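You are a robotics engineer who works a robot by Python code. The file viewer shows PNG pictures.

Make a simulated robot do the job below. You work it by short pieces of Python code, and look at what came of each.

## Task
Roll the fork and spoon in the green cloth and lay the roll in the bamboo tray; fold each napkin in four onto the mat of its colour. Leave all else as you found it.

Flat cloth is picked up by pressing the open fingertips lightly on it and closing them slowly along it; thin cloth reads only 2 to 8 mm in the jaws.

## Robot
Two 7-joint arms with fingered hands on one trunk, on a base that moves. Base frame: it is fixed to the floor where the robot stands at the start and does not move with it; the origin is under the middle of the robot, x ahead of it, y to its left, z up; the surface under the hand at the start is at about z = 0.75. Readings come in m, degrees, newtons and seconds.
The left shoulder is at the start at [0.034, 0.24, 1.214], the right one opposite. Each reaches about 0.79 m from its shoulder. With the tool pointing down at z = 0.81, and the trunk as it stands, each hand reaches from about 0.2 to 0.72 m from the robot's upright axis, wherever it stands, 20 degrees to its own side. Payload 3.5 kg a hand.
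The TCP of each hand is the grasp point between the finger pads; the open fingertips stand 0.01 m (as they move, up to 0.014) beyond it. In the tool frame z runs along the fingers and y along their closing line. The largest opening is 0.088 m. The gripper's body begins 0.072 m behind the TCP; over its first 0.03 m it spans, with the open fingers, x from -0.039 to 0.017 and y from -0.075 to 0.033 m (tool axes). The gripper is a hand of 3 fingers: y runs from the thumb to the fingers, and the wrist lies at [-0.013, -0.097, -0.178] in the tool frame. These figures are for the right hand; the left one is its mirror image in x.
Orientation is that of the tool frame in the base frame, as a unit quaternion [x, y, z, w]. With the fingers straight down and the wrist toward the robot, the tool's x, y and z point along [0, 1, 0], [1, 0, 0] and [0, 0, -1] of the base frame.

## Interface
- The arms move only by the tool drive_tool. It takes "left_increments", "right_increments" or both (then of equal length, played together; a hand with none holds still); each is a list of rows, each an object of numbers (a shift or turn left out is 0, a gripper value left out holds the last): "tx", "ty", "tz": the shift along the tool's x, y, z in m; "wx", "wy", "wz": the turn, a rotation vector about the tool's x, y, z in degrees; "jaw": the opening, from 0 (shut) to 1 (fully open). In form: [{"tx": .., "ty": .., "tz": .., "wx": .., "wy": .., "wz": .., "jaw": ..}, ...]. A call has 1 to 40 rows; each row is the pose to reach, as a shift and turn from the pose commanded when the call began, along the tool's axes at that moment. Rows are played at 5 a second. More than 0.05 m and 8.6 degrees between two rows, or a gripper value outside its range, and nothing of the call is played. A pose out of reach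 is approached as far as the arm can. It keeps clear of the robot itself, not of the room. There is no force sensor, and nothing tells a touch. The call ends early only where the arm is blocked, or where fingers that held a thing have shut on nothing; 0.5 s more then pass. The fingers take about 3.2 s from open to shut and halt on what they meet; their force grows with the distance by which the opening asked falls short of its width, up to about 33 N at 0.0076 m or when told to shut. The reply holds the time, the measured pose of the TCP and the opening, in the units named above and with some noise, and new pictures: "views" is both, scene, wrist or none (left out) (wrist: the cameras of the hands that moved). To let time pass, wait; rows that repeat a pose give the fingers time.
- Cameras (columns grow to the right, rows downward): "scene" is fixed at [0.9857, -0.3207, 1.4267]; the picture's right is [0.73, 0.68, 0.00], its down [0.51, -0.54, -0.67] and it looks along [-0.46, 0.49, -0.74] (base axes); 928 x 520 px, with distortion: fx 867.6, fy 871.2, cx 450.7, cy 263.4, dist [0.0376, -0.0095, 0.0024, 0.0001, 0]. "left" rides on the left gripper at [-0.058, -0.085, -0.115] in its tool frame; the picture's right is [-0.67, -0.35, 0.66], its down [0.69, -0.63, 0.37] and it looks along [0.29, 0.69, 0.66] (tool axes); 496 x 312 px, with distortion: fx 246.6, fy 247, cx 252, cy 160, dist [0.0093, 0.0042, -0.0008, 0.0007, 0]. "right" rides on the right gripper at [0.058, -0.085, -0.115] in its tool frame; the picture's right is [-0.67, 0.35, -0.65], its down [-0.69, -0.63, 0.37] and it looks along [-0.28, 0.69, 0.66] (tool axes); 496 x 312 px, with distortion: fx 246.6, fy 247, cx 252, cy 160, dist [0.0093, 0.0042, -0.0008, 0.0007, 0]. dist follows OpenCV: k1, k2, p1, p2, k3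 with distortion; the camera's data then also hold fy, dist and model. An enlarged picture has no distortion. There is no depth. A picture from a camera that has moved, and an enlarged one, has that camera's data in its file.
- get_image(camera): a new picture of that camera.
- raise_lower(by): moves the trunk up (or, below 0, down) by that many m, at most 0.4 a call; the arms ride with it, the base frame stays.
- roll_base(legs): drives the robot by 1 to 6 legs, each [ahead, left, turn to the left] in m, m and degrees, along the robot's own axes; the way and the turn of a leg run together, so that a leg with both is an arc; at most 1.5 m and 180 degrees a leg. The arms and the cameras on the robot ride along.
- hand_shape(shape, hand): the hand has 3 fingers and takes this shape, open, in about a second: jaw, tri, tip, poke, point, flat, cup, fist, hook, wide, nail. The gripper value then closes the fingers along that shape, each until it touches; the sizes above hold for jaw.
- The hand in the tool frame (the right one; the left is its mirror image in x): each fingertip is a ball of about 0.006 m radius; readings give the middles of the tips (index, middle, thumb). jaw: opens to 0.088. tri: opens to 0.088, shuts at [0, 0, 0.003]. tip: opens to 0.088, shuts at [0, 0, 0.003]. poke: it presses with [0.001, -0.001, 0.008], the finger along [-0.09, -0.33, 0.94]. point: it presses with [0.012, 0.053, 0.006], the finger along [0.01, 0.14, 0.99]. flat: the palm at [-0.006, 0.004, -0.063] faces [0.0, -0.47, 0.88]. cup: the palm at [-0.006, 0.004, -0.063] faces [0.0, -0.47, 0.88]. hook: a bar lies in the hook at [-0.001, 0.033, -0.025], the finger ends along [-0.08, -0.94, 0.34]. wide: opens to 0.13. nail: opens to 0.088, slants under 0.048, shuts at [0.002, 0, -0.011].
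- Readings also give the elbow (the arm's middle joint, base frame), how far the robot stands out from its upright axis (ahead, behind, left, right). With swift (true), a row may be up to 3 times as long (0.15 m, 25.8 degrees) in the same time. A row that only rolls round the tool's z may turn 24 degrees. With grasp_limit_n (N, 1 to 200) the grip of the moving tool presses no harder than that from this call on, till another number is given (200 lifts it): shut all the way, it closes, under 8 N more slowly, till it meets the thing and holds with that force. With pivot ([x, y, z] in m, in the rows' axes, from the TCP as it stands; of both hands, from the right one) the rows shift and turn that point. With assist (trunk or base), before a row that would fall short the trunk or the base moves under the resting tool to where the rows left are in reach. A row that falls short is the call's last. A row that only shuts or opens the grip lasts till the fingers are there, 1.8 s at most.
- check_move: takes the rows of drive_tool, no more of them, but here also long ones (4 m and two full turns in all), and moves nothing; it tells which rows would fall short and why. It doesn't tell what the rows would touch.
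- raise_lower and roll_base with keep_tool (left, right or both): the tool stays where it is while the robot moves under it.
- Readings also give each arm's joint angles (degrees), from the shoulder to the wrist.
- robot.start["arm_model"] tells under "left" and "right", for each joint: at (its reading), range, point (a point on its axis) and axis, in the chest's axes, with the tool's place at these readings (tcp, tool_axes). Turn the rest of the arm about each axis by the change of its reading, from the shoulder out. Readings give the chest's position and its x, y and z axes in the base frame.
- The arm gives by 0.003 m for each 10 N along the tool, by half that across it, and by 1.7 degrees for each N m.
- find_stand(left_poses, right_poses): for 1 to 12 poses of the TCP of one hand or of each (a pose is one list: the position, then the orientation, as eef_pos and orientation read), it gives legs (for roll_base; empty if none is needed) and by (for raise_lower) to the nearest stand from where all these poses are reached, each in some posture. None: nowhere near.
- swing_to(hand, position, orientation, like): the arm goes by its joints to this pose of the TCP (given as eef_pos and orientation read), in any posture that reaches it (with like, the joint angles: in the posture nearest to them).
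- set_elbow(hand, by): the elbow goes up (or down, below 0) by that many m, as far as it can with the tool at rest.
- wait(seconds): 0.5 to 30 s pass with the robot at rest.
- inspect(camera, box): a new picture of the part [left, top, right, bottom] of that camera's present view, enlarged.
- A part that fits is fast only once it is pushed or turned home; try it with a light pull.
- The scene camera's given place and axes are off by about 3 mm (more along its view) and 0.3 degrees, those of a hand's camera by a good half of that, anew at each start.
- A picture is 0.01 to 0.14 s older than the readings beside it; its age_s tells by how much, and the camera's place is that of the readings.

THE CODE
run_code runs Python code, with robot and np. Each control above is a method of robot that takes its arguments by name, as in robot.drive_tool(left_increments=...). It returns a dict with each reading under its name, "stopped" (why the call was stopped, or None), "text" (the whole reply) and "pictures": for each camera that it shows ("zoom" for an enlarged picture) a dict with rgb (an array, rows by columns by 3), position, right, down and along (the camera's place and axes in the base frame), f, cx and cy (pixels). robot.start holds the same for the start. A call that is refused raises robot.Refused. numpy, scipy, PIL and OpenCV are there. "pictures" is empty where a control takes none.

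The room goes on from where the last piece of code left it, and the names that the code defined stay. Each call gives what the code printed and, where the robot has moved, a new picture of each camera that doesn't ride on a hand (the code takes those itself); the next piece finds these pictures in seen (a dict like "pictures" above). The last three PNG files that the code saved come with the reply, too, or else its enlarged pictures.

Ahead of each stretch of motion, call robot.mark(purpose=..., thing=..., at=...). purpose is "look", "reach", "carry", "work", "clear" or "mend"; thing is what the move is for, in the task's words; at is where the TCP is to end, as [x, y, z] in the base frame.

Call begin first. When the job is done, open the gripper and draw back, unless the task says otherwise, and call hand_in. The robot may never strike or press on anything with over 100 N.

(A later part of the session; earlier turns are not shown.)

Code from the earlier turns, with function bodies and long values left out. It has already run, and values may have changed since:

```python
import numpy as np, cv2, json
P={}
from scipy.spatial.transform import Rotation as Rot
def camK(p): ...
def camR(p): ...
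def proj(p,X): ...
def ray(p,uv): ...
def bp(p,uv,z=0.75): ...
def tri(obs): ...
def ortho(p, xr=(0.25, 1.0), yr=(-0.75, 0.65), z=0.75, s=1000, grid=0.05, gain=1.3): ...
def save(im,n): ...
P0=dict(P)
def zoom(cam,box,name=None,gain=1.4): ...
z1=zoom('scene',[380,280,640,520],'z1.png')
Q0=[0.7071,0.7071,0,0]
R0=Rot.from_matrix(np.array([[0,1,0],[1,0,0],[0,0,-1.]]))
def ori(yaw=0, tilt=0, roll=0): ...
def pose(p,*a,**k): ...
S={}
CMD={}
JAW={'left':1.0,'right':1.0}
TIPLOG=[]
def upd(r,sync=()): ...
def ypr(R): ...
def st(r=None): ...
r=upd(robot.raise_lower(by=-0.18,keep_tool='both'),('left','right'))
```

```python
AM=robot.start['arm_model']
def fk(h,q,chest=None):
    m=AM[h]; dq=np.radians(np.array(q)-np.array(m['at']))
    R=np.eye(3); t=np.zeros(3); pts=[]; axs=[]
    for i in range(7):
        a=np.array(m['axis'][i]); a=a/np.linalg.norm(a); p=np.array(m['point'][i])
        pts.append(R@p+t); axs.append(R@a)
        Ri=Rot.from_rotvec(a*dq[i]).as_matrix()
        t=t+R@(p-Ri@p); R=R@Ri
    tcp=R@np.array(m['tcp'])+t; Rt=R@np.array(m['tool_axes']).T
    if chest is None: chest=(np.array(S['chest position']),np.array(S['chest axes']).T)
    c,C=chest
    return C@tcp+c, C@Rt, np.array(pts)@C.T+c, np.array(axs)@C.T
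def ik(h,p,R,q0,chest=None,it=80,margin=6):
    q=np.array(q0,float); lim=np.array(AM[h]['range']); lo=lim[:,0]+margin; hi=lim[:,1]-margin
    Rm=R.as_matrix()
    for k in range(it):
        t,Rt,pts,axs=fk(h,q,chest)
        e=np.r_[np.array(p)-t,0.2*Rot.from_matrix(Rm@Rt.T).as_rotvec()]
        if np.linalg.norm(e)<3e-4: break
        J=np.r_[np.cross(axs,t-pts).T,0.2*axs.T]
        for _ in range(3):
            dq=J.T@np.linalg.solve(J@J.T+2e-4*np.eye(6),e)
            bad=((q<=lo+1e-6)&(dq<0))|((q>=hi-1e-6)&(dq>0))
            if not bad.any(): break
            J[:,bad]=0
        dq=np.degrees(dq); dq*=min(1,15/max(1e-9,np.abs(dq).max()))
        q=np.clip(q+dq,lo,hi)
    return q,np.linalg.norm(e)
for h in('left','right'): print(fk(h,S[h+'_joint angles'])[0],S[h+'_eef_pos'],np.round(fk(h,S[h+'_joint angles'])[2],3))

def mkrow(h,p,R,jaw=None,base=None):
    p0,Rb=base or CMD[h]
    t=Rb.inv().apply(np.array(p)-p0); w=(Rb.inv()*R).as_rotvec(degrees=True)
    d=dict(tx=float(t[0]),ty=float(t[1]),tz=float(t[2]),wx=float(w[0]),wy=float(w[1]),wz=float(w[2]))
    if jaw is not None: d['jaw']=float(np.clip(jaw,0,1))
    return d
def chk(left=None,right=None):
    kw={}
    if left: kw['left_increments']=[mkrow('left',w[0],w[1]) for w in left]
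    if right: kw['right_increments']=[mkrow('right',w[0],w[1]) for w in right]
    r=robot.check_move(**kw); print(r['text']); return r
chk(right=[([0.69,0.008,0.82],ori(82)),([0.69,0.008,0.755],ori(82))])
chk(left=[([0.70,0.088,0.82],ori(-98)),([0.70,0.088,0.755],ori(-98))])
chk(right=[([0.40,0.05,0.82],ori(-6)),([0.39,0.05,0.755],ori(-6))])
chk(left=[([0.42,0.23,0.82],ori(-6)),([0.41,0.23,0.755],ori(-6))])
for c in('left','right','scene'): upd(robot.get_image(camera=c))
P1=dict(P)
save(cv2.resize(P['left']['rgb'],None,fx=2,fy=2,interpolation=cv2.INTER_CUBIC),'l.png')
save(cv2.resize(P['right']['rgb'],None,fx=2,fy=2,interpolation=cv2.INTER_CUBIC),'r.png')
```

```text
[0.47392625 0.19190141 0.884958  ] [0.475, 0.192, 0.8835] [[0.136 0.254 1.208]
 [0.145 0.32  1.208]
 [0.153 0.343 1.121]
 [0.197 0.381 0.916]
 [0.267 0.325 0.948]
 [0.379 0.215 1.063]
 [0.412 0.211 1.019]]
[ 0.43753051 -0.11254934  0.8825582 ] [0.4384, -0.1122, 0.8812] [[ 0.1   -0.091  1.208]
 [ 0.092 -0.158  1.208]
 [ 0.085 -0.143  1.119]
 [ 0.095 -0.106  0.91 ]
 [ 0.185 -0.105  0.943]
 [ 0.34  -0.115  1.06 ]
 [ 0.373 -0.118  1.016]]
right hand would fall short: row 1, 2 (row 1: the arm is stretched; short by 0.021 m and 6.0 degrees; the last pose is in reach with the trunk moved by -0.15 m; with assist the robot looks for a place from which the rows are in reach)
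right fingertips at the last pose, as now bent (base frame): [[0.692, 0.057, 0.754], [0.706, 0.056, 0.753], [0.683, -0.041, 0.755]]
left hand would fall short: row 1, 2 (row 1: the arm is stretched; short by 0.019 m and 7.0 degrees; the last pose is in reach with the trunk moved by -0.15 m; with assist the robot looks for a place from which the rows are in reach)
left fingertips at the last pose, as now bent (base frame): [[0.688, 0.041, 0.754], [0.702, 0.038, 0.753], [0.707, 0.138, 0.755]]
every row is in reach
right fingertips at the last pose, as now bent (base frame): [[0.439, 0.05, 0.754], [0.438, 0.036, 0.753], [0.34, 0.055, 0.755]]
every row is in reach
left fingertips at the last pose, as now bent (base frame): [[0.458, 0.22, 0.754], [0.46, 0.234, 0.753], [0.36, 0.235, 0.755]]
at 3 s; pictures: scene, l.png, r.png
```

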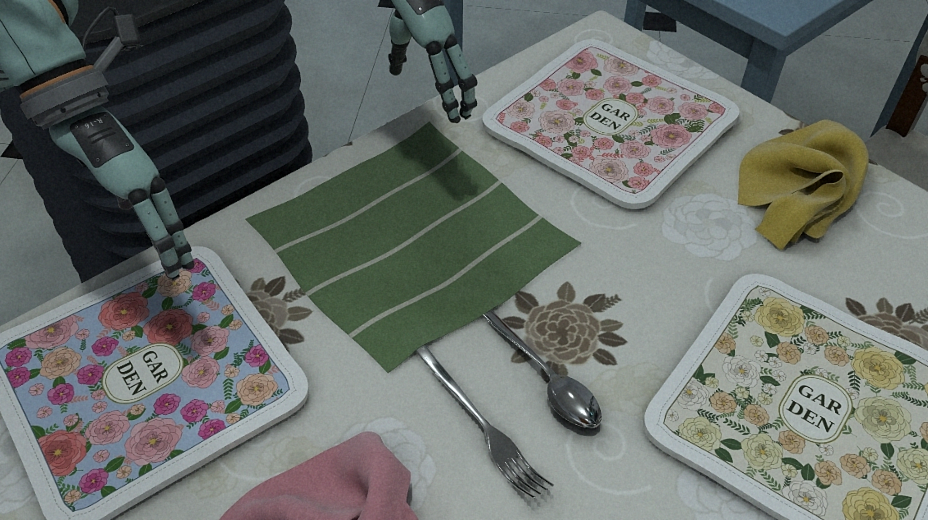

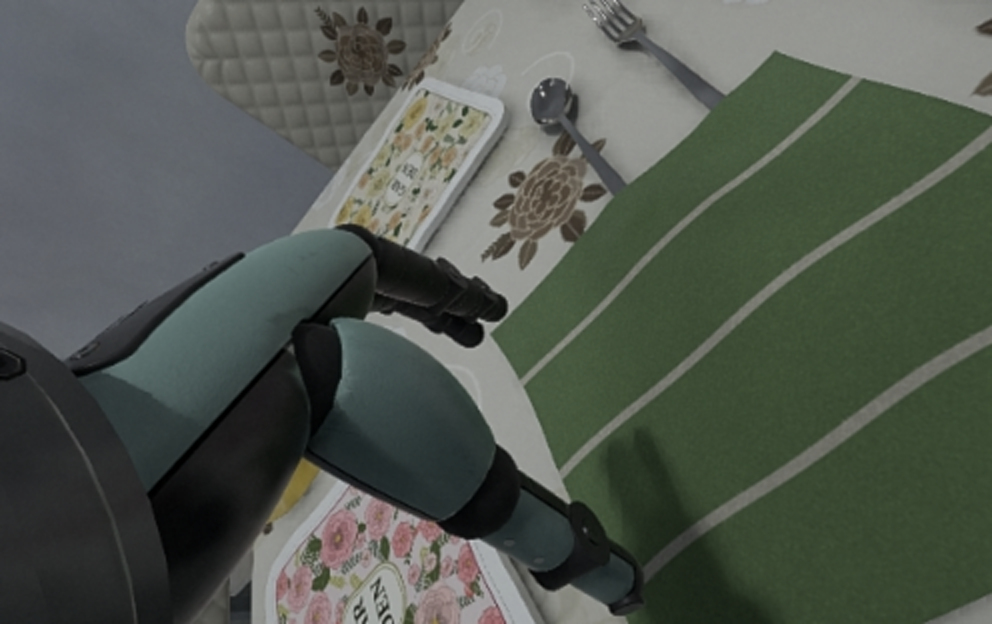

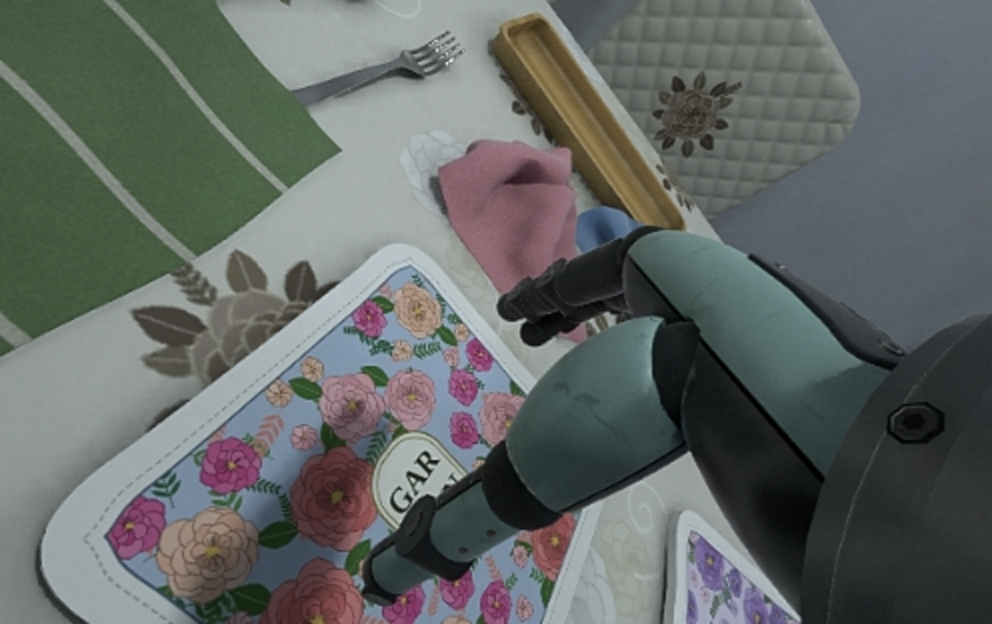

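```python
zl=zoom('left',[240,0,400,110],'z1.png')
zr=zoom('right',[110,0,270,100],'z2.png')
zs=zoom('scene',[380,280,640,520],'z3.png')
print(zl['rgb'].shape,zr['rgb'].shape)
```

```text
(312, 496, 3) (312, 496, 3)
at 3 s; pictures: z1.png, z2.png, z3.png
```

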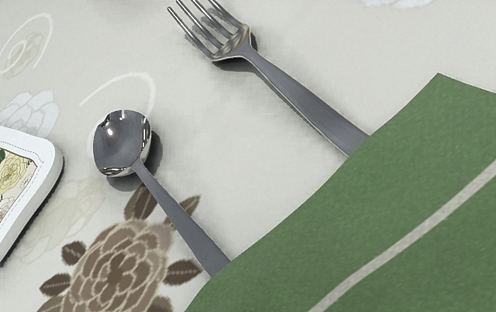

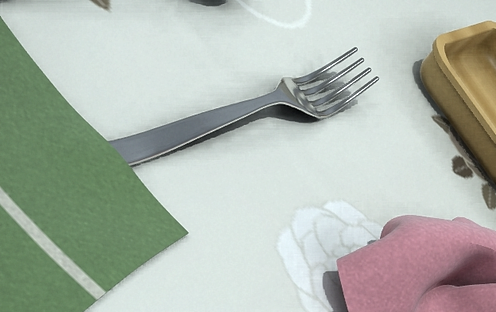

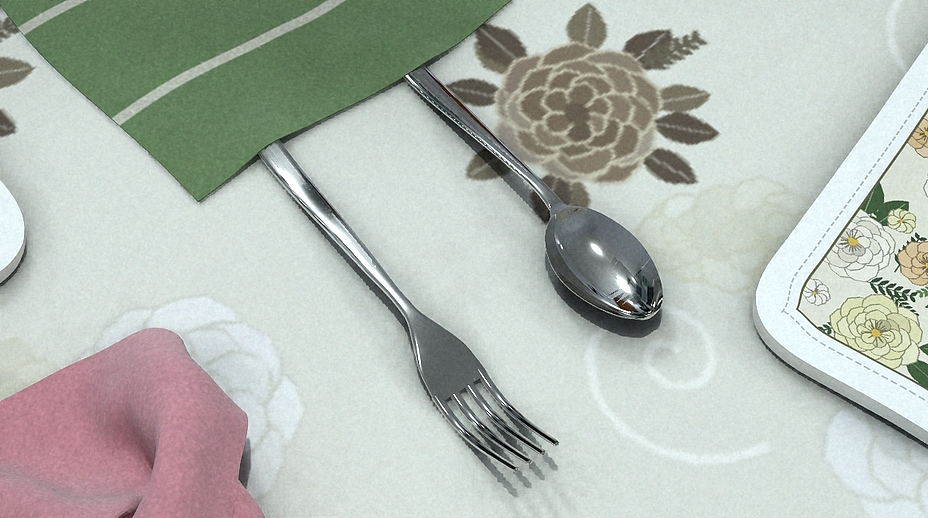

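```python
np.set_printoptions(precision=4,suppress=True)
print('cloth corner',tri([(zs,(198,201)),(zl,(439,72.5)),(zr,(188,233.5))]))
print('fork neck',tri([(zs,(409,311)),(zl,(251,56)),(zr,(274,97))]))
print('fork at cloth',tri([(zs,(270,147)),(zl,(359,145)),(zr,(119,152))]))
print('fork tine L',tri([(zs,(558,442)),(zr,(356,49))]))
print('fork tine R',tri([(zs,(516,468)),(zr,(378,78))]))
print('spoon neck',tri([(zs,(551,199)),(zl,(139,167))]))
print('spoon at cloth',tri([(zs,(414,72)),(zl,(220,269))]))
print('spoon tip',tri([(zs,(656,313)),(zl,(116,110))]))
# table height by photometric match round the brown flower
def zscan(pa,pb,xr,yr,zs_,s=2000):
    out=[]
    for z in zs_:
        a=cv2.cvtColor(ortho(pa,xr,yr,z,s,0),cv2.COLOR_RGB2GRAY).astype(np.float32); b=cv2.cvtColor(ortho(pb,xr,yr,z,s,0),cv2.COLOR_RGB2GRAY).astype(np.float32)
        a=cv2.GaussianBlur(a,(0,0),2); b=cv2.GaussianBlur(b,(0,0),2)
        out.append(np.corrcoef(a.ravel(),b.ravel())[0,1])
    i=int(np.argmax(out)); return round(float(zs_[i]),4),round(out[i],3)
Z=np.arange(0.74,0.775,0.0005)
print(zscan(P1['scene'],P1['left'],(0.665,0.77),(0.105,0.2),Z))
print(zscan(P1['scene'],P1['right'],(0.45,0.53),(-0.045,-0.005),Z))
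print(zscan(P0['scene'],P0['left'],(0.45,0.53),(-0.045,-0.005),Z))
print('blue mat',zscan(P1['scene'],P1['right'],(0.45,0.55),(-0.16,-0.09),Z),zscan(P0['scene'],P0['right'],(0.4,0.53),(-0.18,-0.09),Z))
print('green',zscan(P1['scene'],P1['left'],(0.48,0.61),(0.03,0.2),Z))
```

```text
cloth corner (array([ 0.6219, -0.018 ,  0.7517]), [1.567444108137335, 1.9464821719254481, 0.09493228974432527])
fork neck (array([ 0.7277, -0.001 ,  0.7604]), [0.8736198535830044, 1.3685353312787178, 1.5813920239686172])
fork at cloth (array([0.6266, 0.022 , 0.7551]), [2.101643557172749, 4.002001764570419, 2.5445552605799433])
fork tine L (array([ 0.8108, -0.0103,  0.7694]), [0.9489790003652129, 0.7329009898278134])
fork tine R (array([ 0.806 , -0.0294,  0.7698]), [0.1497344488967822, 0.11110318197848242])
spoon neck (array([0.7371, 0.0778, 0.7658]), [0.25676388508062487, 0.1992867071536129])
spoon at cloth (array([0.6439, 0.0981, 0.7543]), [2.6961717332599457, 2.662686361096038])
spoon tip (array([0.8014, 0.0578, 0.7657]), [13.25275953729008, 8.817580940982998])
(0.752, np.float64(0.964))
(0.7525, np.float64(0.854))
(0.7515, np.float64(0.876))
blue mat (0.76, np.float64(0.674)) (0.7585, np.float64(0.663))
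green (0.7535, np.float64(0.963))
at 3 s; pictures: none, as the robot has not moved
```

```python
from scipy.interpolate import PchipInterpolator
ZT=0.751
def cur(h):
    p,R=CMD[h]; M=(R*R0.inv()); a=M.as_euler('ZXY',degrees=True)
    return np.r_[p,a[0],-a[2],a[1],JAW[h]]
def full(h,wps):
    out=[cur(h)]
    for w in wps:
        w=list(w)+[None]*(7-len(w)); out.append(np.array([out[-1][i] if w[i] is None else w[i] for i in range(7)],float))
    return np.array(out)
def plan(left=None,right=None,step=0.035,ast=6.5,n=None,linear=False):
    W={h:full(h,w) for h,w in(('left',left),('right',right)) if w}
    m=len(next(iter(W.values())))-1
    assert all(len(w)-1==m for w in W.values())
    steps=step if np.ndim(step) else [step]*m
    ns=[]
    for i in range(m):
        k=1
        for w in W.values():
            d=np.linalg.norm(w[i+1,:3]-w[i,:3]); a=np.degrees((ori(*w[i,3:6]).inv()*ori(*w[i+1,3:6])).magnitude())
            k=max(k,int(np.ceil(d/steps[i]-1e-6)),int(np.ceil(a/ast-1e-6)))
        if n is not None and n[i]: k=max(k,n[i])
        ns.append(k)
    for _ in range(40):
        kn=np.r_[0,np.cumsum(ns)]; T={}; bad=set()
        for h,w in W.items():
            tt=np.arange(kn[-1]+1)
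            T[h]=np.stack([np.interp(tt,kn,w[:,j]) for j in range(7)],1) if (linear or m==1) else PchipInterpolator(kn,w)(tt)
            for i in range(kn[-1]):
                a,b=T[h][i],T[h][i+1]
                if np.linalg.norm(a[:3]-b[:3])>0.048 or np.degrees((ori(*a[3:6]).inv()*ori(*b[3:6])).magnitude())>8.3: bad.add(int(np.searchsorted(kn,i,'right')-1))
        if not bad: break
        for i in bad: ns[i]+=1
    return {h:t[1:] for h,t in T.items()}
def play(T,views='none',check=False,**kw):
    N=len(next(iter(T.values()))); r=None
    if check:
        idx=np.unique(np.linspace(0,N-1,min(N,40)).round().astype(int))
        r=robot.check_move(**{h+'_increments':[mkrow(h,w[:3],ori(*w[3:6])) for w in t[idx]] for h,t in T.items()})
        print('\n'.join(l for l in r['text'].split('\n') if 'fingertips' not in l),'| rows',N); return r
    for i in range(0,N,40):
        a={h+'_increments':[mkrow(h,w[:3],ori(*w[3:6]),w[6]) for w in t[i:i+40]] for h,t in T.items()}
        if views!='none' and i+40>=N: a['views']=views
        r=upd(robot.drive_tool(**a,**kw))
        extra=[l for l in r['text'].split('\n') if not any(l.startswith(k) for k in S) and l.strip()]
        if extra: print('NOTE',extra)
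        short=any('reach' in l or 'short' in l for l in extra)
        for h,t in T.items():
            w=t[i:i+40][-1]; CMD[h]=(w[:3].copy(),ori(*w[3:6])); JAW[h]=float(np.clip(w[6],0,1))
        if r.get('stopped') or short:
            print('STOP',r.get('stopped')); upd(r,tuple(T)); r['bad']=True; return r
    return r
def go(left=None,right=None,views='none',check=False,step=0.035,ast=6.5,n=None,linear=False,**kw):
    return play(plan(left,right,step,ast,n,linear),views,check,**kw)
def snap(*cams,fx=2,gain=1.35):
    for c in cams:
        upd(robot.get_image(camera=c))
        if c!='scene': save(np.clip(cv2.resize(P[c]['rgb'],None,fx=fx,fy=fx,interpolation=cv2.INTER_CUBIC)*gain,0,255).astype(np.uint8),c+'.png')
    return dict(P)
J=lambda w: w/0.088
upd(S.copy(),('left','right'))
Lw=[(0.61,0.25,0.87,-65,0,0,J(0.03))]; Rw=[(0.635,-0.01,0.85,65,0,0,J(0.03))]
r=go(Lw,Rw,check=True)
```

```text
every row is in reach | rows 11
at 3 s; pictures: scene
```

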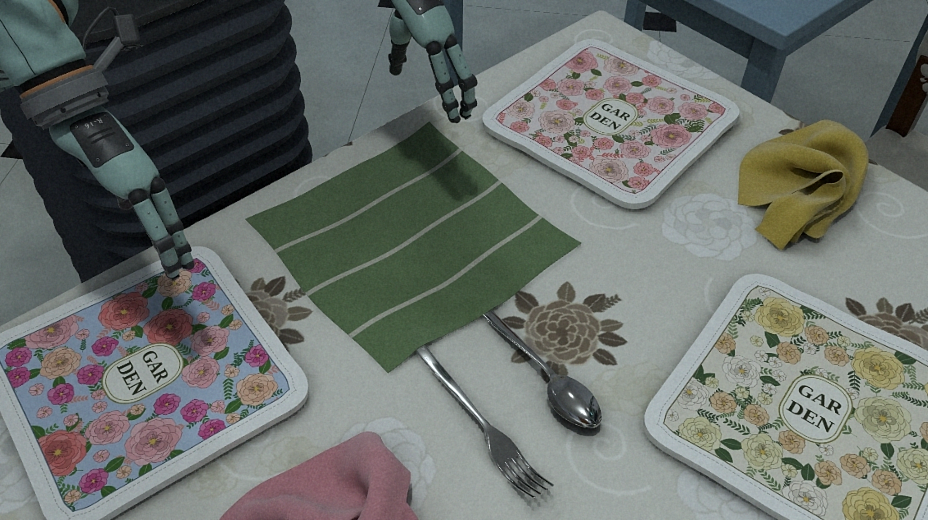

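```python
robot.mark(purpose='reach',thing='fork and spoon',at=[0.695,0.007,0.76])
r=go(Lw,Rw); st(r)
r=upd(robot.raise_lower(by=-0.12,keep_tool='both'),('left','right')); st(r); print(r['text'])
P2=snap('left','right','scene')
```

```text
left [0.6102 0.2505 0.8703] ytr [-64.8   0.1  -0. ] w 0.0294 err mm [0.2 0.5 0.3] elb [0.321, 0.464, 1.002] q [30.3, 37.6, -16.7, 90.9, 90.7, -87.3, -10.7]
right [ 0.6355 -0.0098  0.8509] ytr [64.8 -0.1  0.1] w 0.029 err mm [0.5 0.2 0.9] elb [0.332, -0.198, 1.012] q [48.4, 12.1, -22.0, 63.9, 78.2, -85.4, -20.2]
t 6.1 base [0.0825, 0.084, -5.8] chest [0.0822, 0.0859, 1.2083] trunk [-0.284, 0.171]
left [0.6095 0.2502 0.8714] ytr [-64.8   0.1  -0. ] w 0.0294 err mm [0. 0. 0.] elb [0.376, 0.51, 0.93] q [41.3, 53.1, -11.3, 111.3, 106.8, -98.7, 13.0]
right [ 0.635  -0.0096  0.852 ] ytr [64.8 -0.1  0.1] w 0.029 err mm [0. 0. 0.] elb [0.385, -0.238, 0.901] q [58.9, 21.9, -20.8, 90.7, 92.0, -107.0, 10.2]
t 8.6 base [0.0825, 0.084, -5.8] chest [0.1255, 0.0815, 1.0827] trunk [-0.164, 0.291]
time_s: 8.6
left_eef_pos: [0.6095, 0.2502, 0.8714]
left_orientation: [0.976, 0.218, 0.0, 0.001]
left_gripper_width: 0.0294
left_shape: jaw
left_fingertips: [[-0.0053, 0.0212, 0.0034], [0.0086, 0.0208, 0.0031], [0.0005, -0.022, 0.0034]]
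left_joint angles: [41.3, 53.1, -11.3, 111.3, 106.8, -98.7, 13.0]
left_elbow: [0.376, 0.51, 0.93]
right_eef_pos: [0.635, -0.0096, 0.852]
right_orientation: [0.218, 0.976, -0.001, -0.001]
right_gripper_width: 0.029
right_shape: jaw
right_fingertips: [[0.0052, 0.0205, 0.0023], [-0.0089, 0.0204, 0.0038], [0.0005, -0.0211, 0.0021]]
right_joint angles: [58.9, 21.9, -20.8, 90.7, 92.0, -107.0, 10.2]
right_elbow: [0.385, -0.238, 0.901]
trunk travel left (down, up): [-0.164, 0.291]
robot x, y, heading: [0.0825, 0.084, -5.8]
stands out: [0.59, 0.26, 0.53, 0.36]
chest position: [0.1255, 0.0815, 1.0827]
chest axes: [[0.9693, -0.1004, -0.2245], [0.1029, 0.9947, -0.0008], [0.2233, -0.0223, 0.9745]]
at 9 s; pictures: scene, left.png, right.png
```

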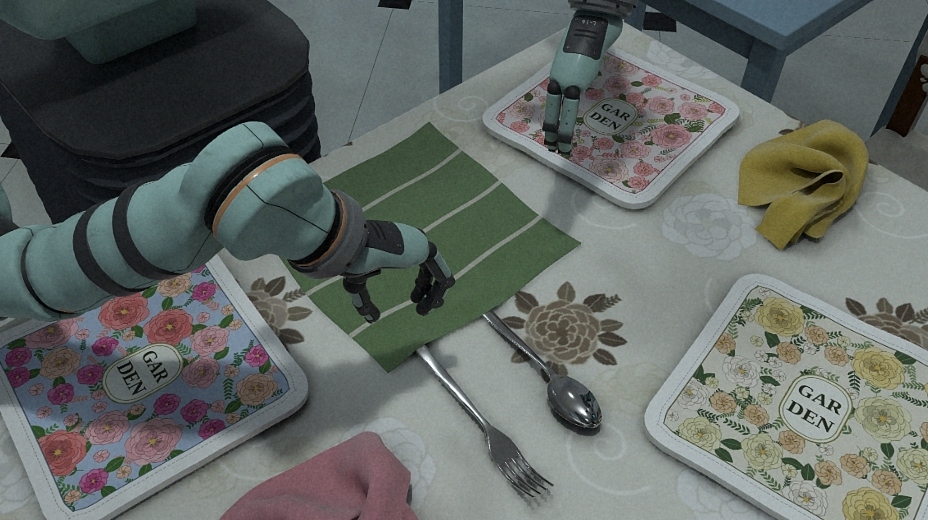

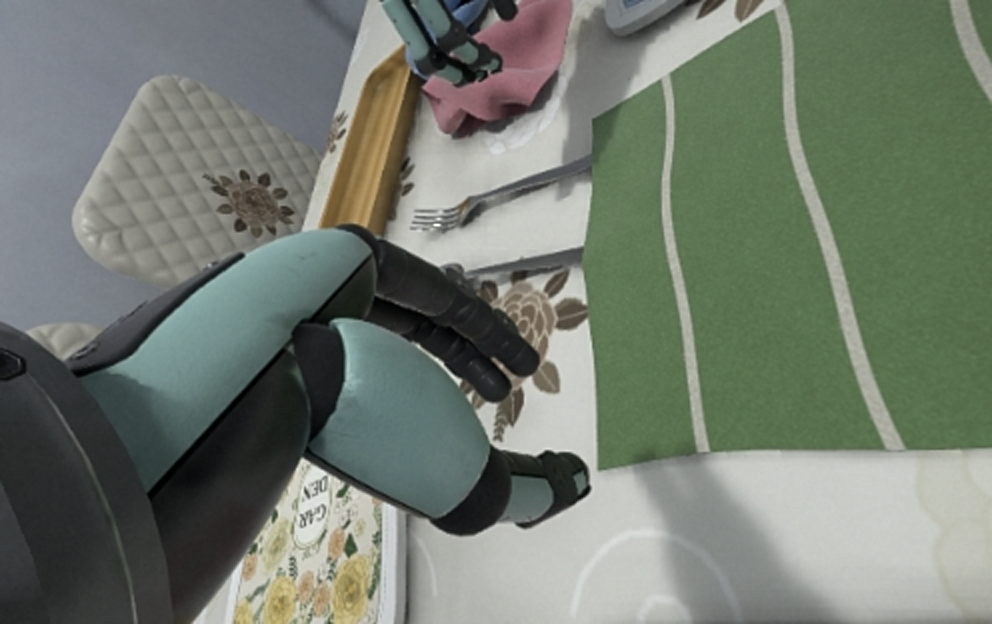

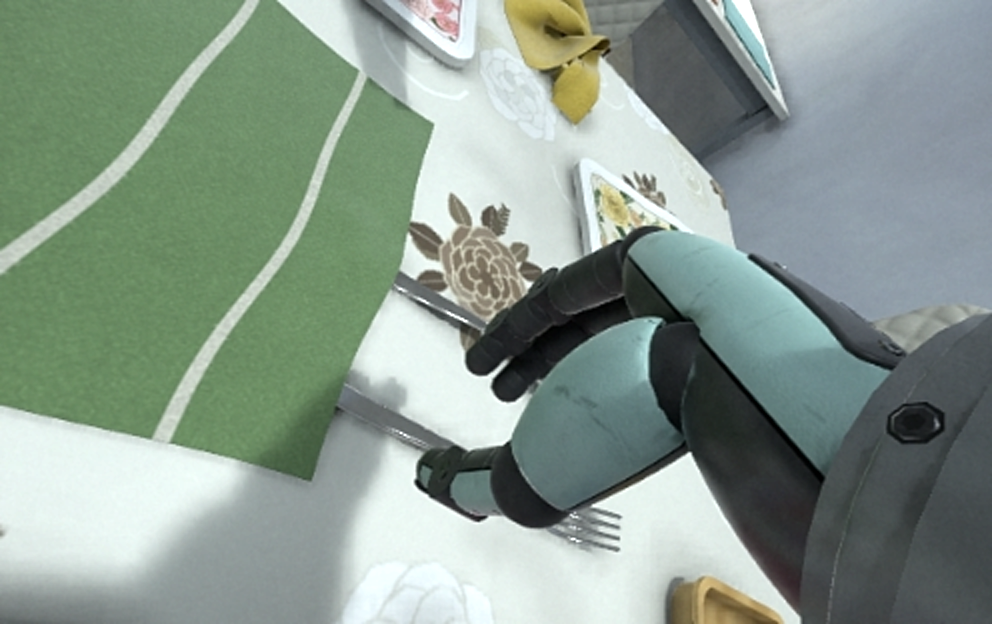

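```python
print(zscan(P2['left'],P2['right'],(0.66,0.72),(0.125,0.17),Z),zscan(P0['scene'],P2['right'],(0.66,0.75),(0.125,0.19),Z))
print('corner FL',tri([(P2['left'],(299.5,234.5)),(P2['right'],(216.5,62)),(P0['scene'],(581,243))]))
print('corner FR',tri([(P2['left'],(296.5,59.5)),(P2['right'],(156,240)),(P0['scene'],(388.5,372.5))]))
ims=[ortho(P2[c],(0.58,0.84),(-0.06,0.14),0.757,2500,0.02) for c in('left','right','scene')]
save(np.hstack(ims),'o.png')
r=go(right=[(0.690,0.007,0.80,77.2),(0.695,0.0065,0.7612)],check=True)
```

```text
(0.7465, np.float64(0.628)) (0.75, np.float64(0.832))
corner FL (array([0.6541, 0.2383, 0.7511]), [2.1794240215010388, 1.4712442020205763, 1.919299233382513])
corner FR (array([ 0.6234, -0.0174,  0.7515]), [1.2271335607293339, 0.1799254409329754, 1.827393990133157])
every row is in reach | rows 5
at 9 s; pictures: scene, o.png
```

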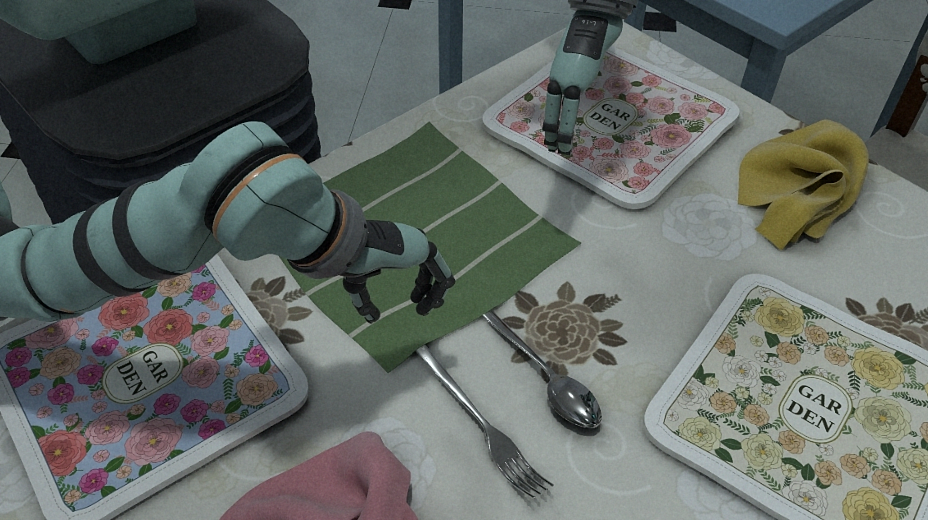

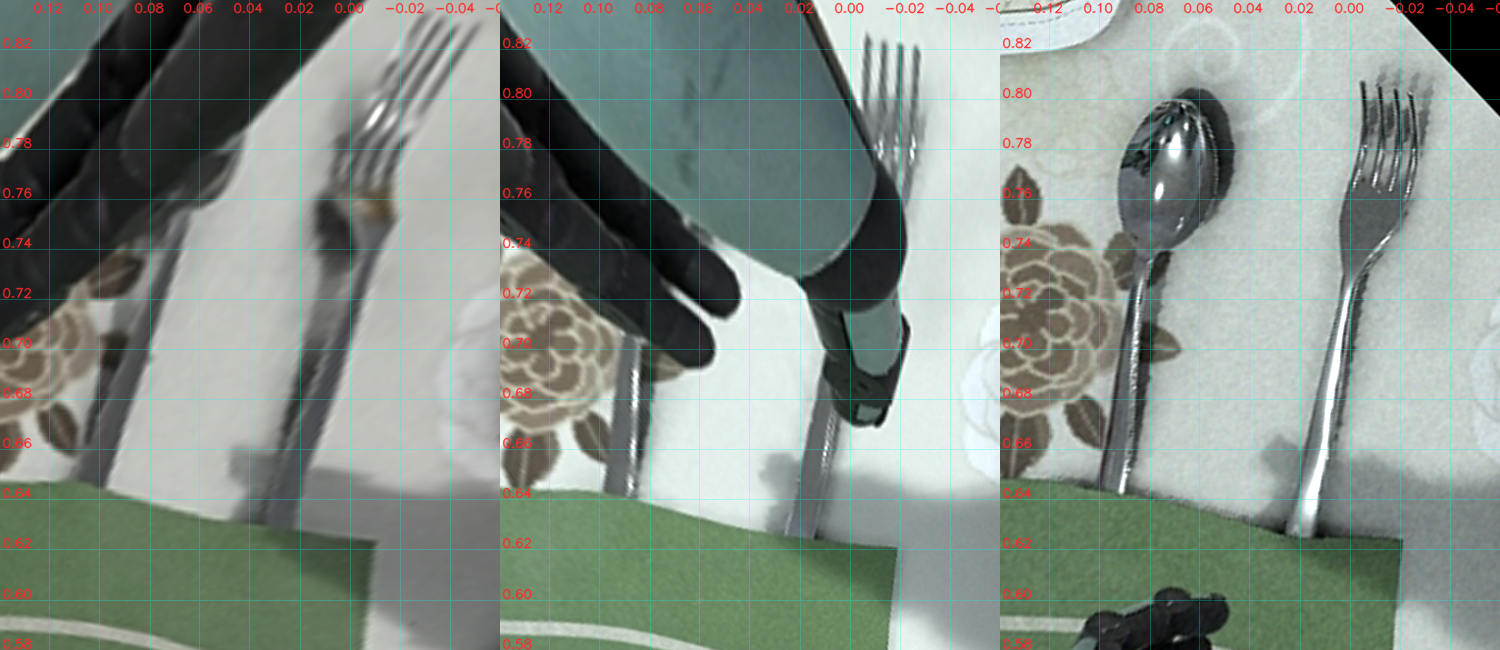

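```python
ZT=0.750
robot.mark(purpose='reach',thing='fork',at=[0.70,0.0048,0.7603])
r=go(right=[(0.695,0.005,0.795,78.3,0,0,J(0.026)),(0.70,0.0048,0.7603)],step=[0.03,0.012]); st(r)
r=go(right=[(None,)*6+(0,)],grasp_limit_n=8); st(r); print(S['right_fingertips'])
snap('right'); z=zoom('scene',[400,300,620,510],'z1.png')
```

```text
left [0.6096 0.2504 0.8712] ytr [-64.8   0.1  -0. ] w 0.0294 err mm [ 0.1  0.2 -0.2] elb [0.376, 0.51, 0.93] q [41.4, 53.0, -11.4, 111.2, 106.8, -98.7, 13.0]
right [0.7007 0.0054 0.7602] ytr [78.3  0.  -0.3] w 0.026 err mm [ 0.7  0.6 -0.1] elb [0.415, -0.176, 0.926] q [67.7, 11.6, -18.8, 50.5, 87.9, -93.5, -31.9]
t 10.3 base [0.0825, 0.084, -5.8] chest [0.1253, 0.0818, 1.0828] trunk [-0.164, 0.291]
left [0.6099 0.2501 0.871 ] ytr [-64.8   0.1  -0.1] w 0.0294 err mm [ 0.4 -0.1 -0.4] elb [0.376, 0.509, 0.93] q [41.4, 53.0, -11.4, 111.2, 106.8, -98.7, 13.0]
right [0.7005 0.0047 0.7603] ytr [78.3  0.  -0.3] w 0.0039 err mm [ 0.5 -0.1  0. ] elb [0.414, -0.177, 0.926] q [67.6, 11.7, -18.9, 50.8, 87.9, -93.6, -31.6]
t 12.0 base [0.0825, 0.084, -5.8] chest [0.1256, 0.0816, 1.0827] trunk [-0.164, 0.291]
[[0.005, 0.006, 0.0041], [-0.0089, 0.0058, 0.002], [0.0003, -0.01, 0.0017]]
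at 12 s; pictures: scene, right.png, z1.png
```

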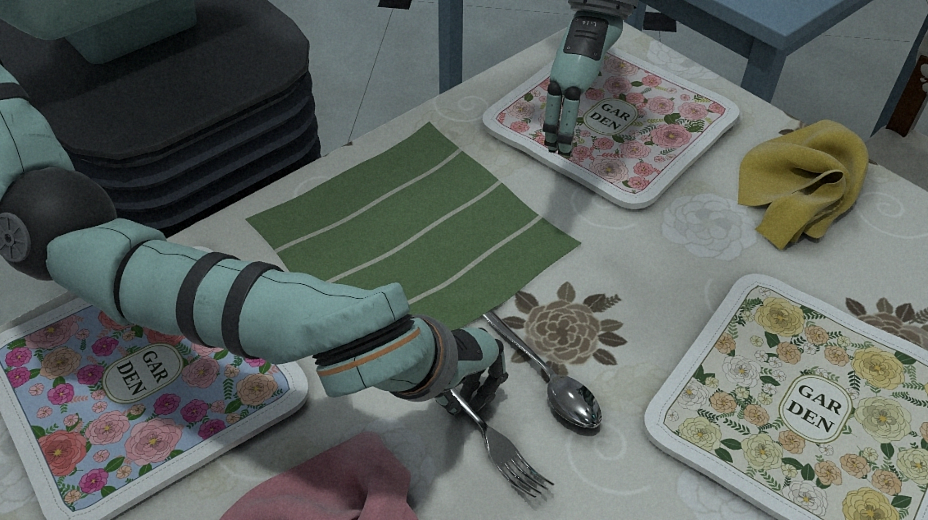

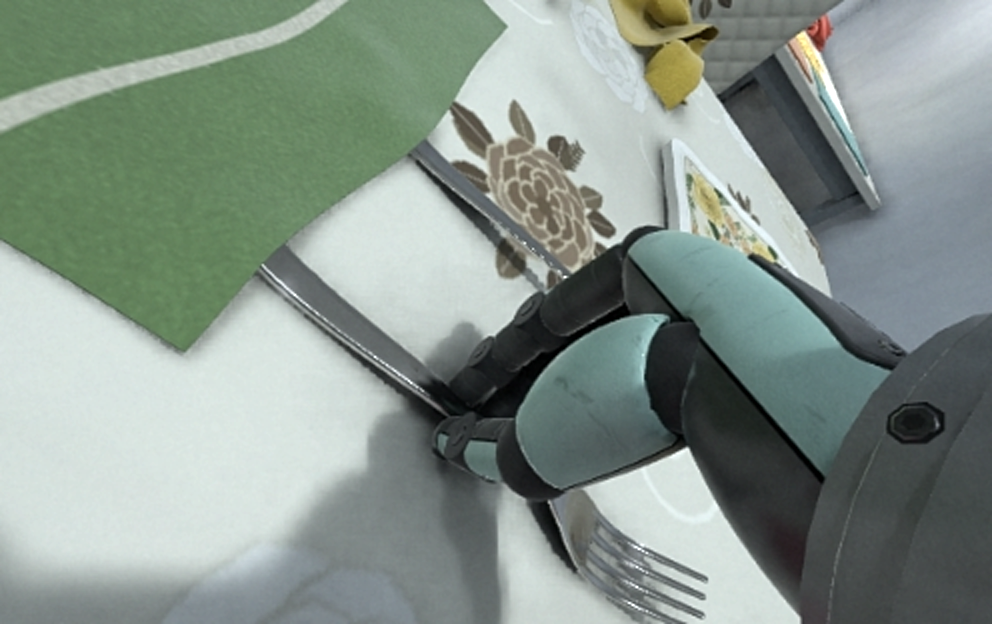

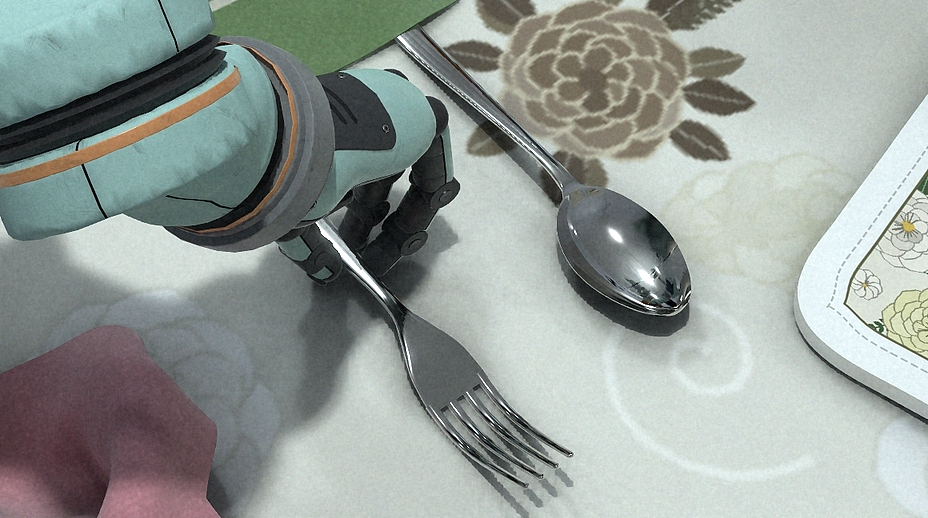

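```python
robot.mark(purpose='carry',thing='fork',at=[0.55,0.10,0.762])
r=go(right=[(0.716,0.0015,0.766),(0.728,-0.001,0.782),(0.725,0.0,0.81)],step=0.01); st(r)
P3=snap('right','left','scene'); z=zoom('scene',[380,250,640,510],'z1.png')
```

```text
left [0.61   0.2501 0.8708] ytr [-64.8   0.1  -0.1] w 0.0294 err mm [ 0.5 -0.1 -0.6] elb [0.376, 0.51, 0.93] q [41.3, 53.1, -11.4, 111.3, 106.8, -98.7, 13.0]
right [ 0.7253 -0.0002  0.809 ] ytr [78.3 -0.1 -0.2] w 0.0031 err mm [ 0.3 -0.2 -1. ] elb [0.436, -0.169, 0.966] q [75.8, 12.1, -16.6, 43.6, 90.9, -97.4, -31.3]
t 14.6 base [0.0825, 0.084, -5.8] chest [0.1261, 0.0817, 1.0827] trunk [-0.164, 0.291]
at 15 s; pictures: scene, right.png, left.png, z1.png
```

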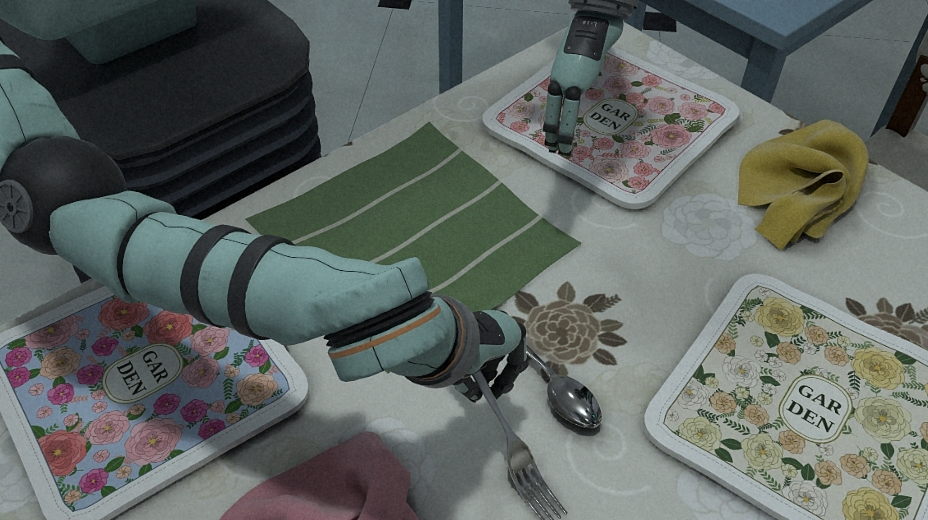

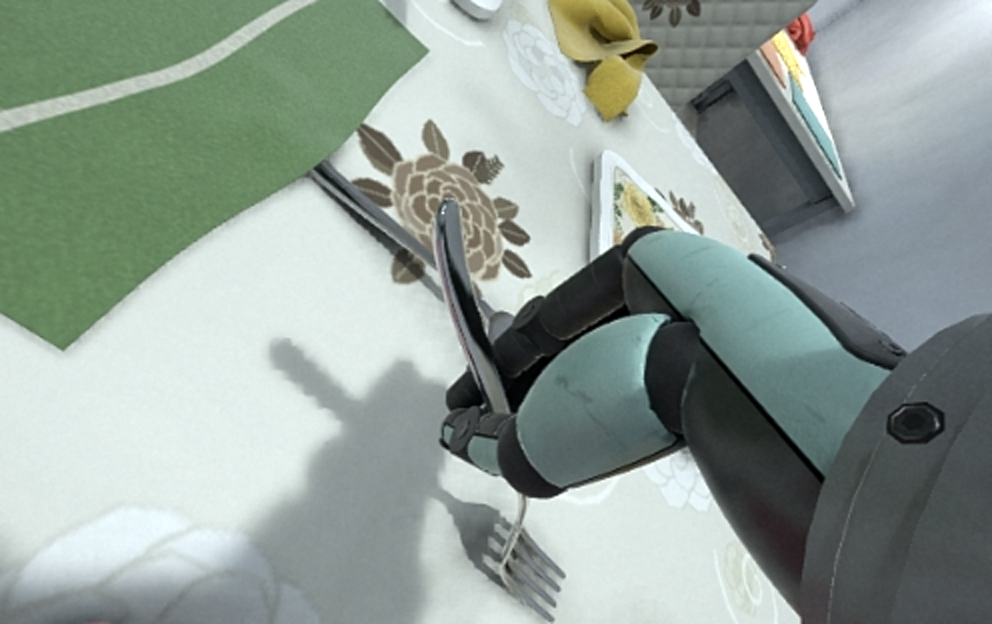

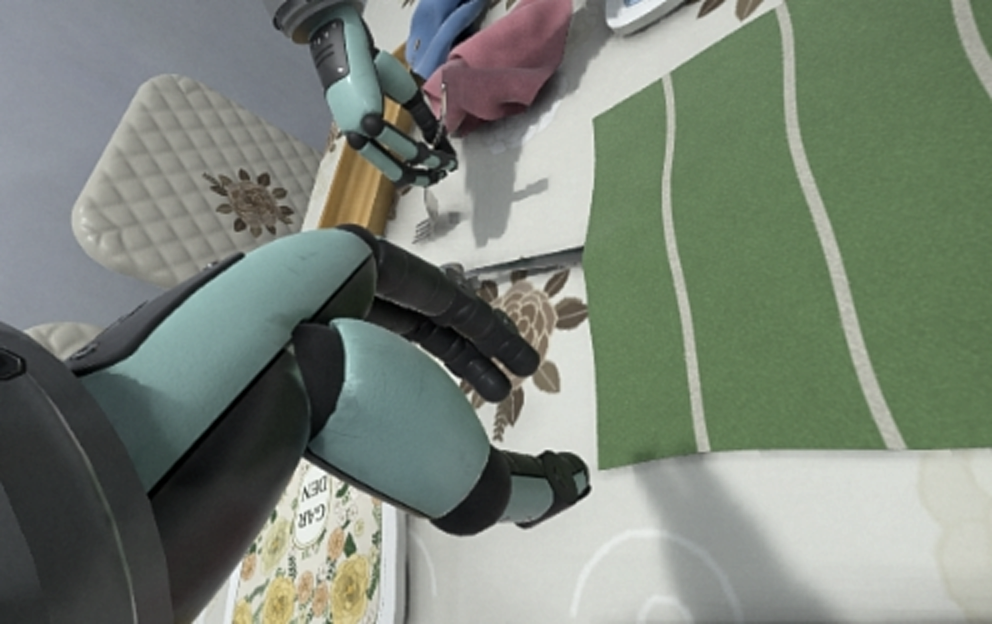

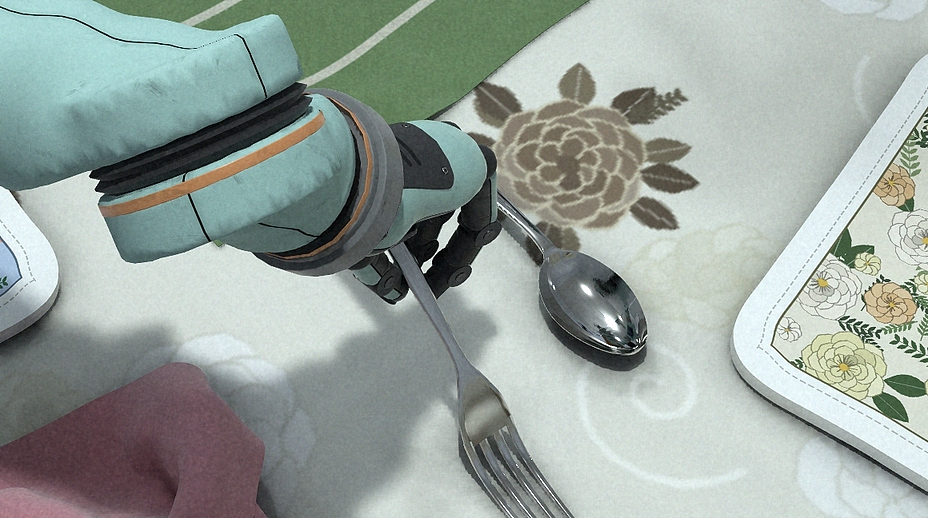

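```python
print('handle end',tri([(P3['right'],(224,101)),(P3['left'],(222,42))]))
zr=zoom('right',[190,170,330,312],'z1.png',1.6)
zl=zoom('left',[180,30,290,130],'z2.png',1.6)
zs=zoom('scene',[450,370,620,520],'z3.png',1.6)
print(S['right_fingertips'])
```

```text
handle end (array([0.6733, 0.0095, 0.8564]), [2.846078042564917, 0.927119037664302])
[[0.0051, 0.0028, 0.0022], [-0.0096, 0.0043, 0.0027], [0.0001, -0.0067, 0.0012]]
at 15 s; pictures: z1.png, z2.png, z3.png
```

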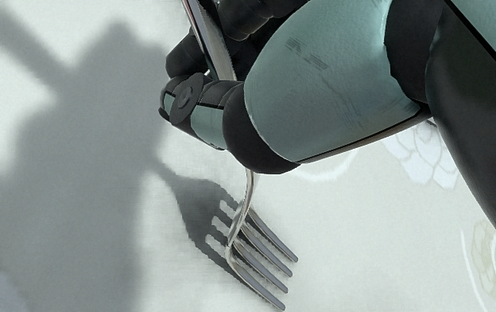

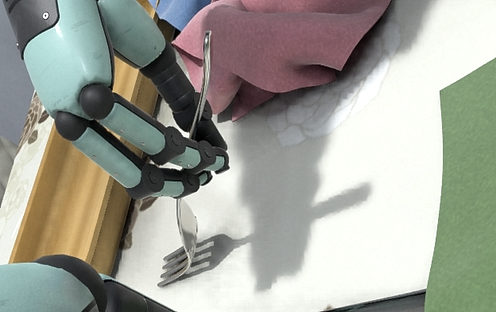

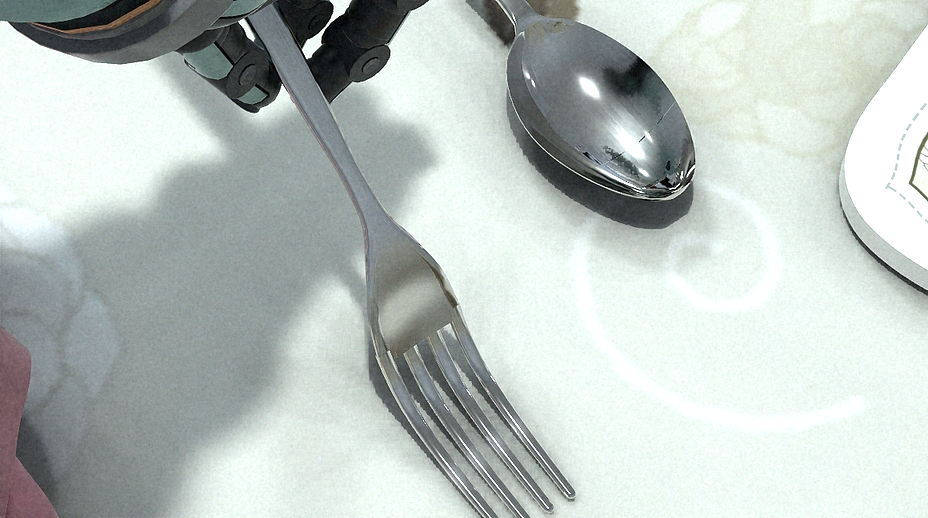

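```python
robot.mark(purpose='mend',thing='fork',at=[0.70,0.0045,0.7606])
r=go(right=[(0.709,0.003,0.783),(0.700,0.0048,0.7606)],step=0.012)
r=go(right=[(None,)*6+(J(0.022),)]); st(r)
P4=snap('right','left','scene')
zs=zoom('scene',[400,300,620,520],'z1.png')
```

```text
left [0.6099 0.2502 0.8708] ytr [-64.8   0.1  -0.1] w 0.0294 err mm [ 0.4  0.  -0.6] elb [0.376, 0.51, 0.93] q [41.3, 53.0, -11.4, 111.2, 106.8, -98.7, 13.0]
right [0.6998 0.0052 0.7603] ytr [78.3 -0.1 -0.2] w 0.022 err mm [-0.2  0.4 -0.3] elb [0.414, -0.176, 0.925] q [67.4, 11.5, -18.4, 51.2, 87.6, -94.0, -31.4]
t 17.4 base [0.0825, 0.084, -5.8] chest [0.1258, 0.0817, 1.0827] trunk [-0.164, 0.291]
at 17 s; pictures: scene, right.png, left.png, z1.png
```

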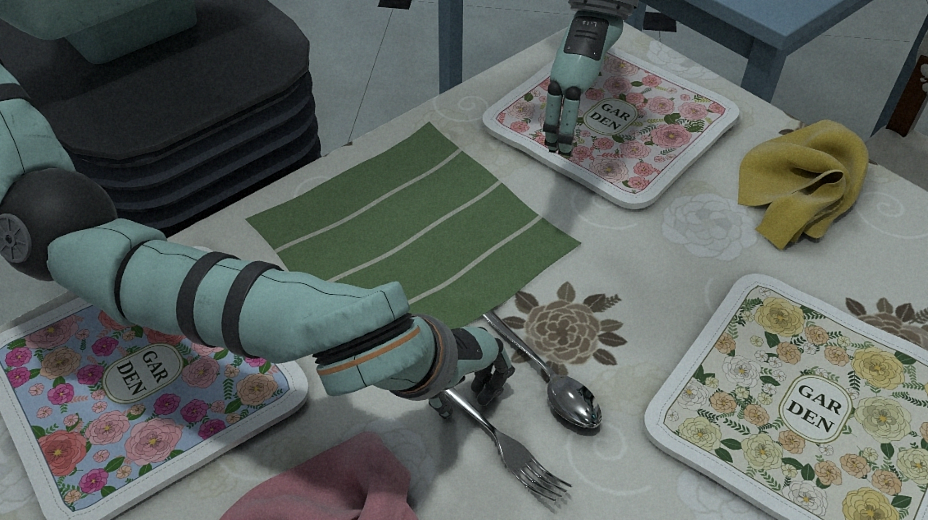

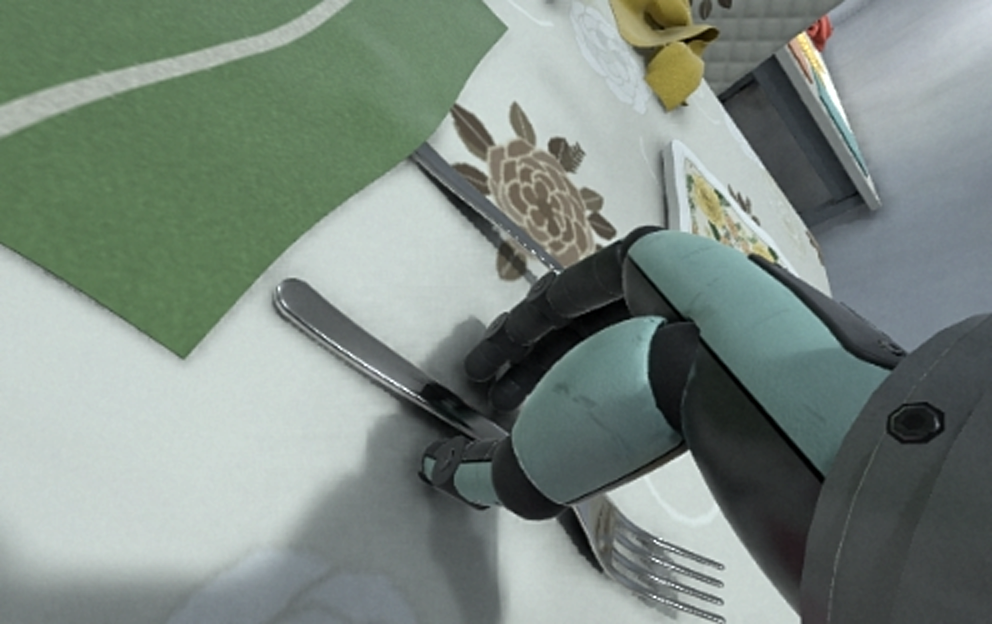

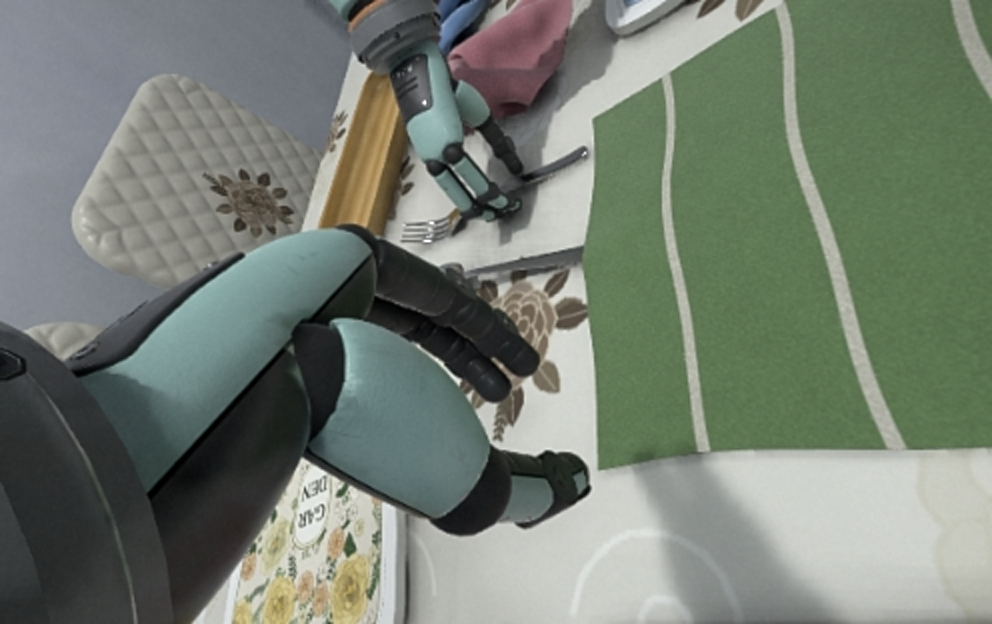

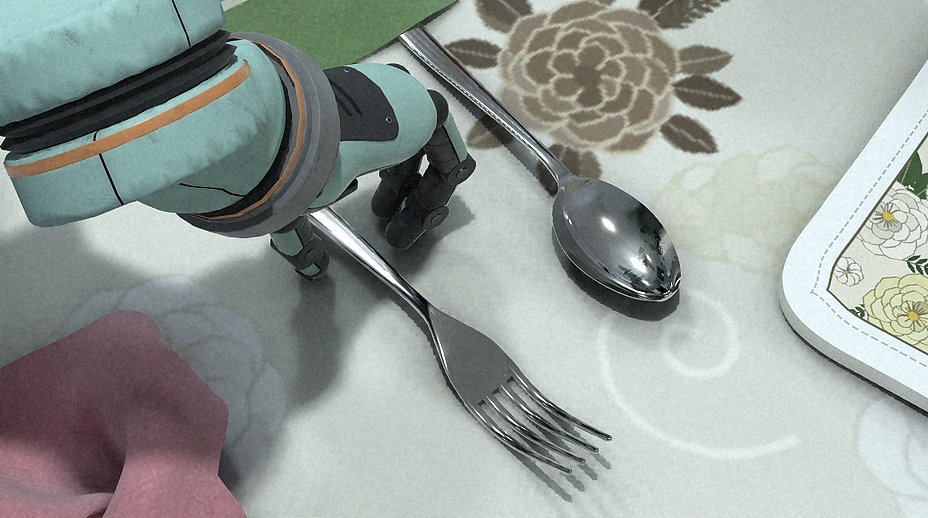

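```python
he=tri([(P4['right'],(139,142.5)),(P4['left'],(294,75))]); print('end',he)
print('tineL',tri([(zs,(610,438)),(P4['right'],(361.5,283.5)),(P4['left'],(201,120.5))]))
print('tineR',tri([(zs,(571,471)),(P4['right'],(362,310.5))]))
print('neck',bp(zs,(427,309),0.7604), 'mid',bp(zs,(375,262),0.7585))
```

```text
end (array([0.6327, 0.0108, 0.75  ]), [1.5963124986823023, 0.5586692778246298])
tineL (array([ 0.8238, -0.0002,  0.7688]), [3.850500969321634, 2.139427553007835, 1.2353640026169557])
tineR (array([ 0.8202, -0.0198,  0.7683]), [1.8718673701319466, 0.9341373833317521])
neck [ 0.7387 -0.001   0.7604] mid [0.7102 0.0018 0.7585]
at 17 s; pictures: none, as the robot has not moved
```

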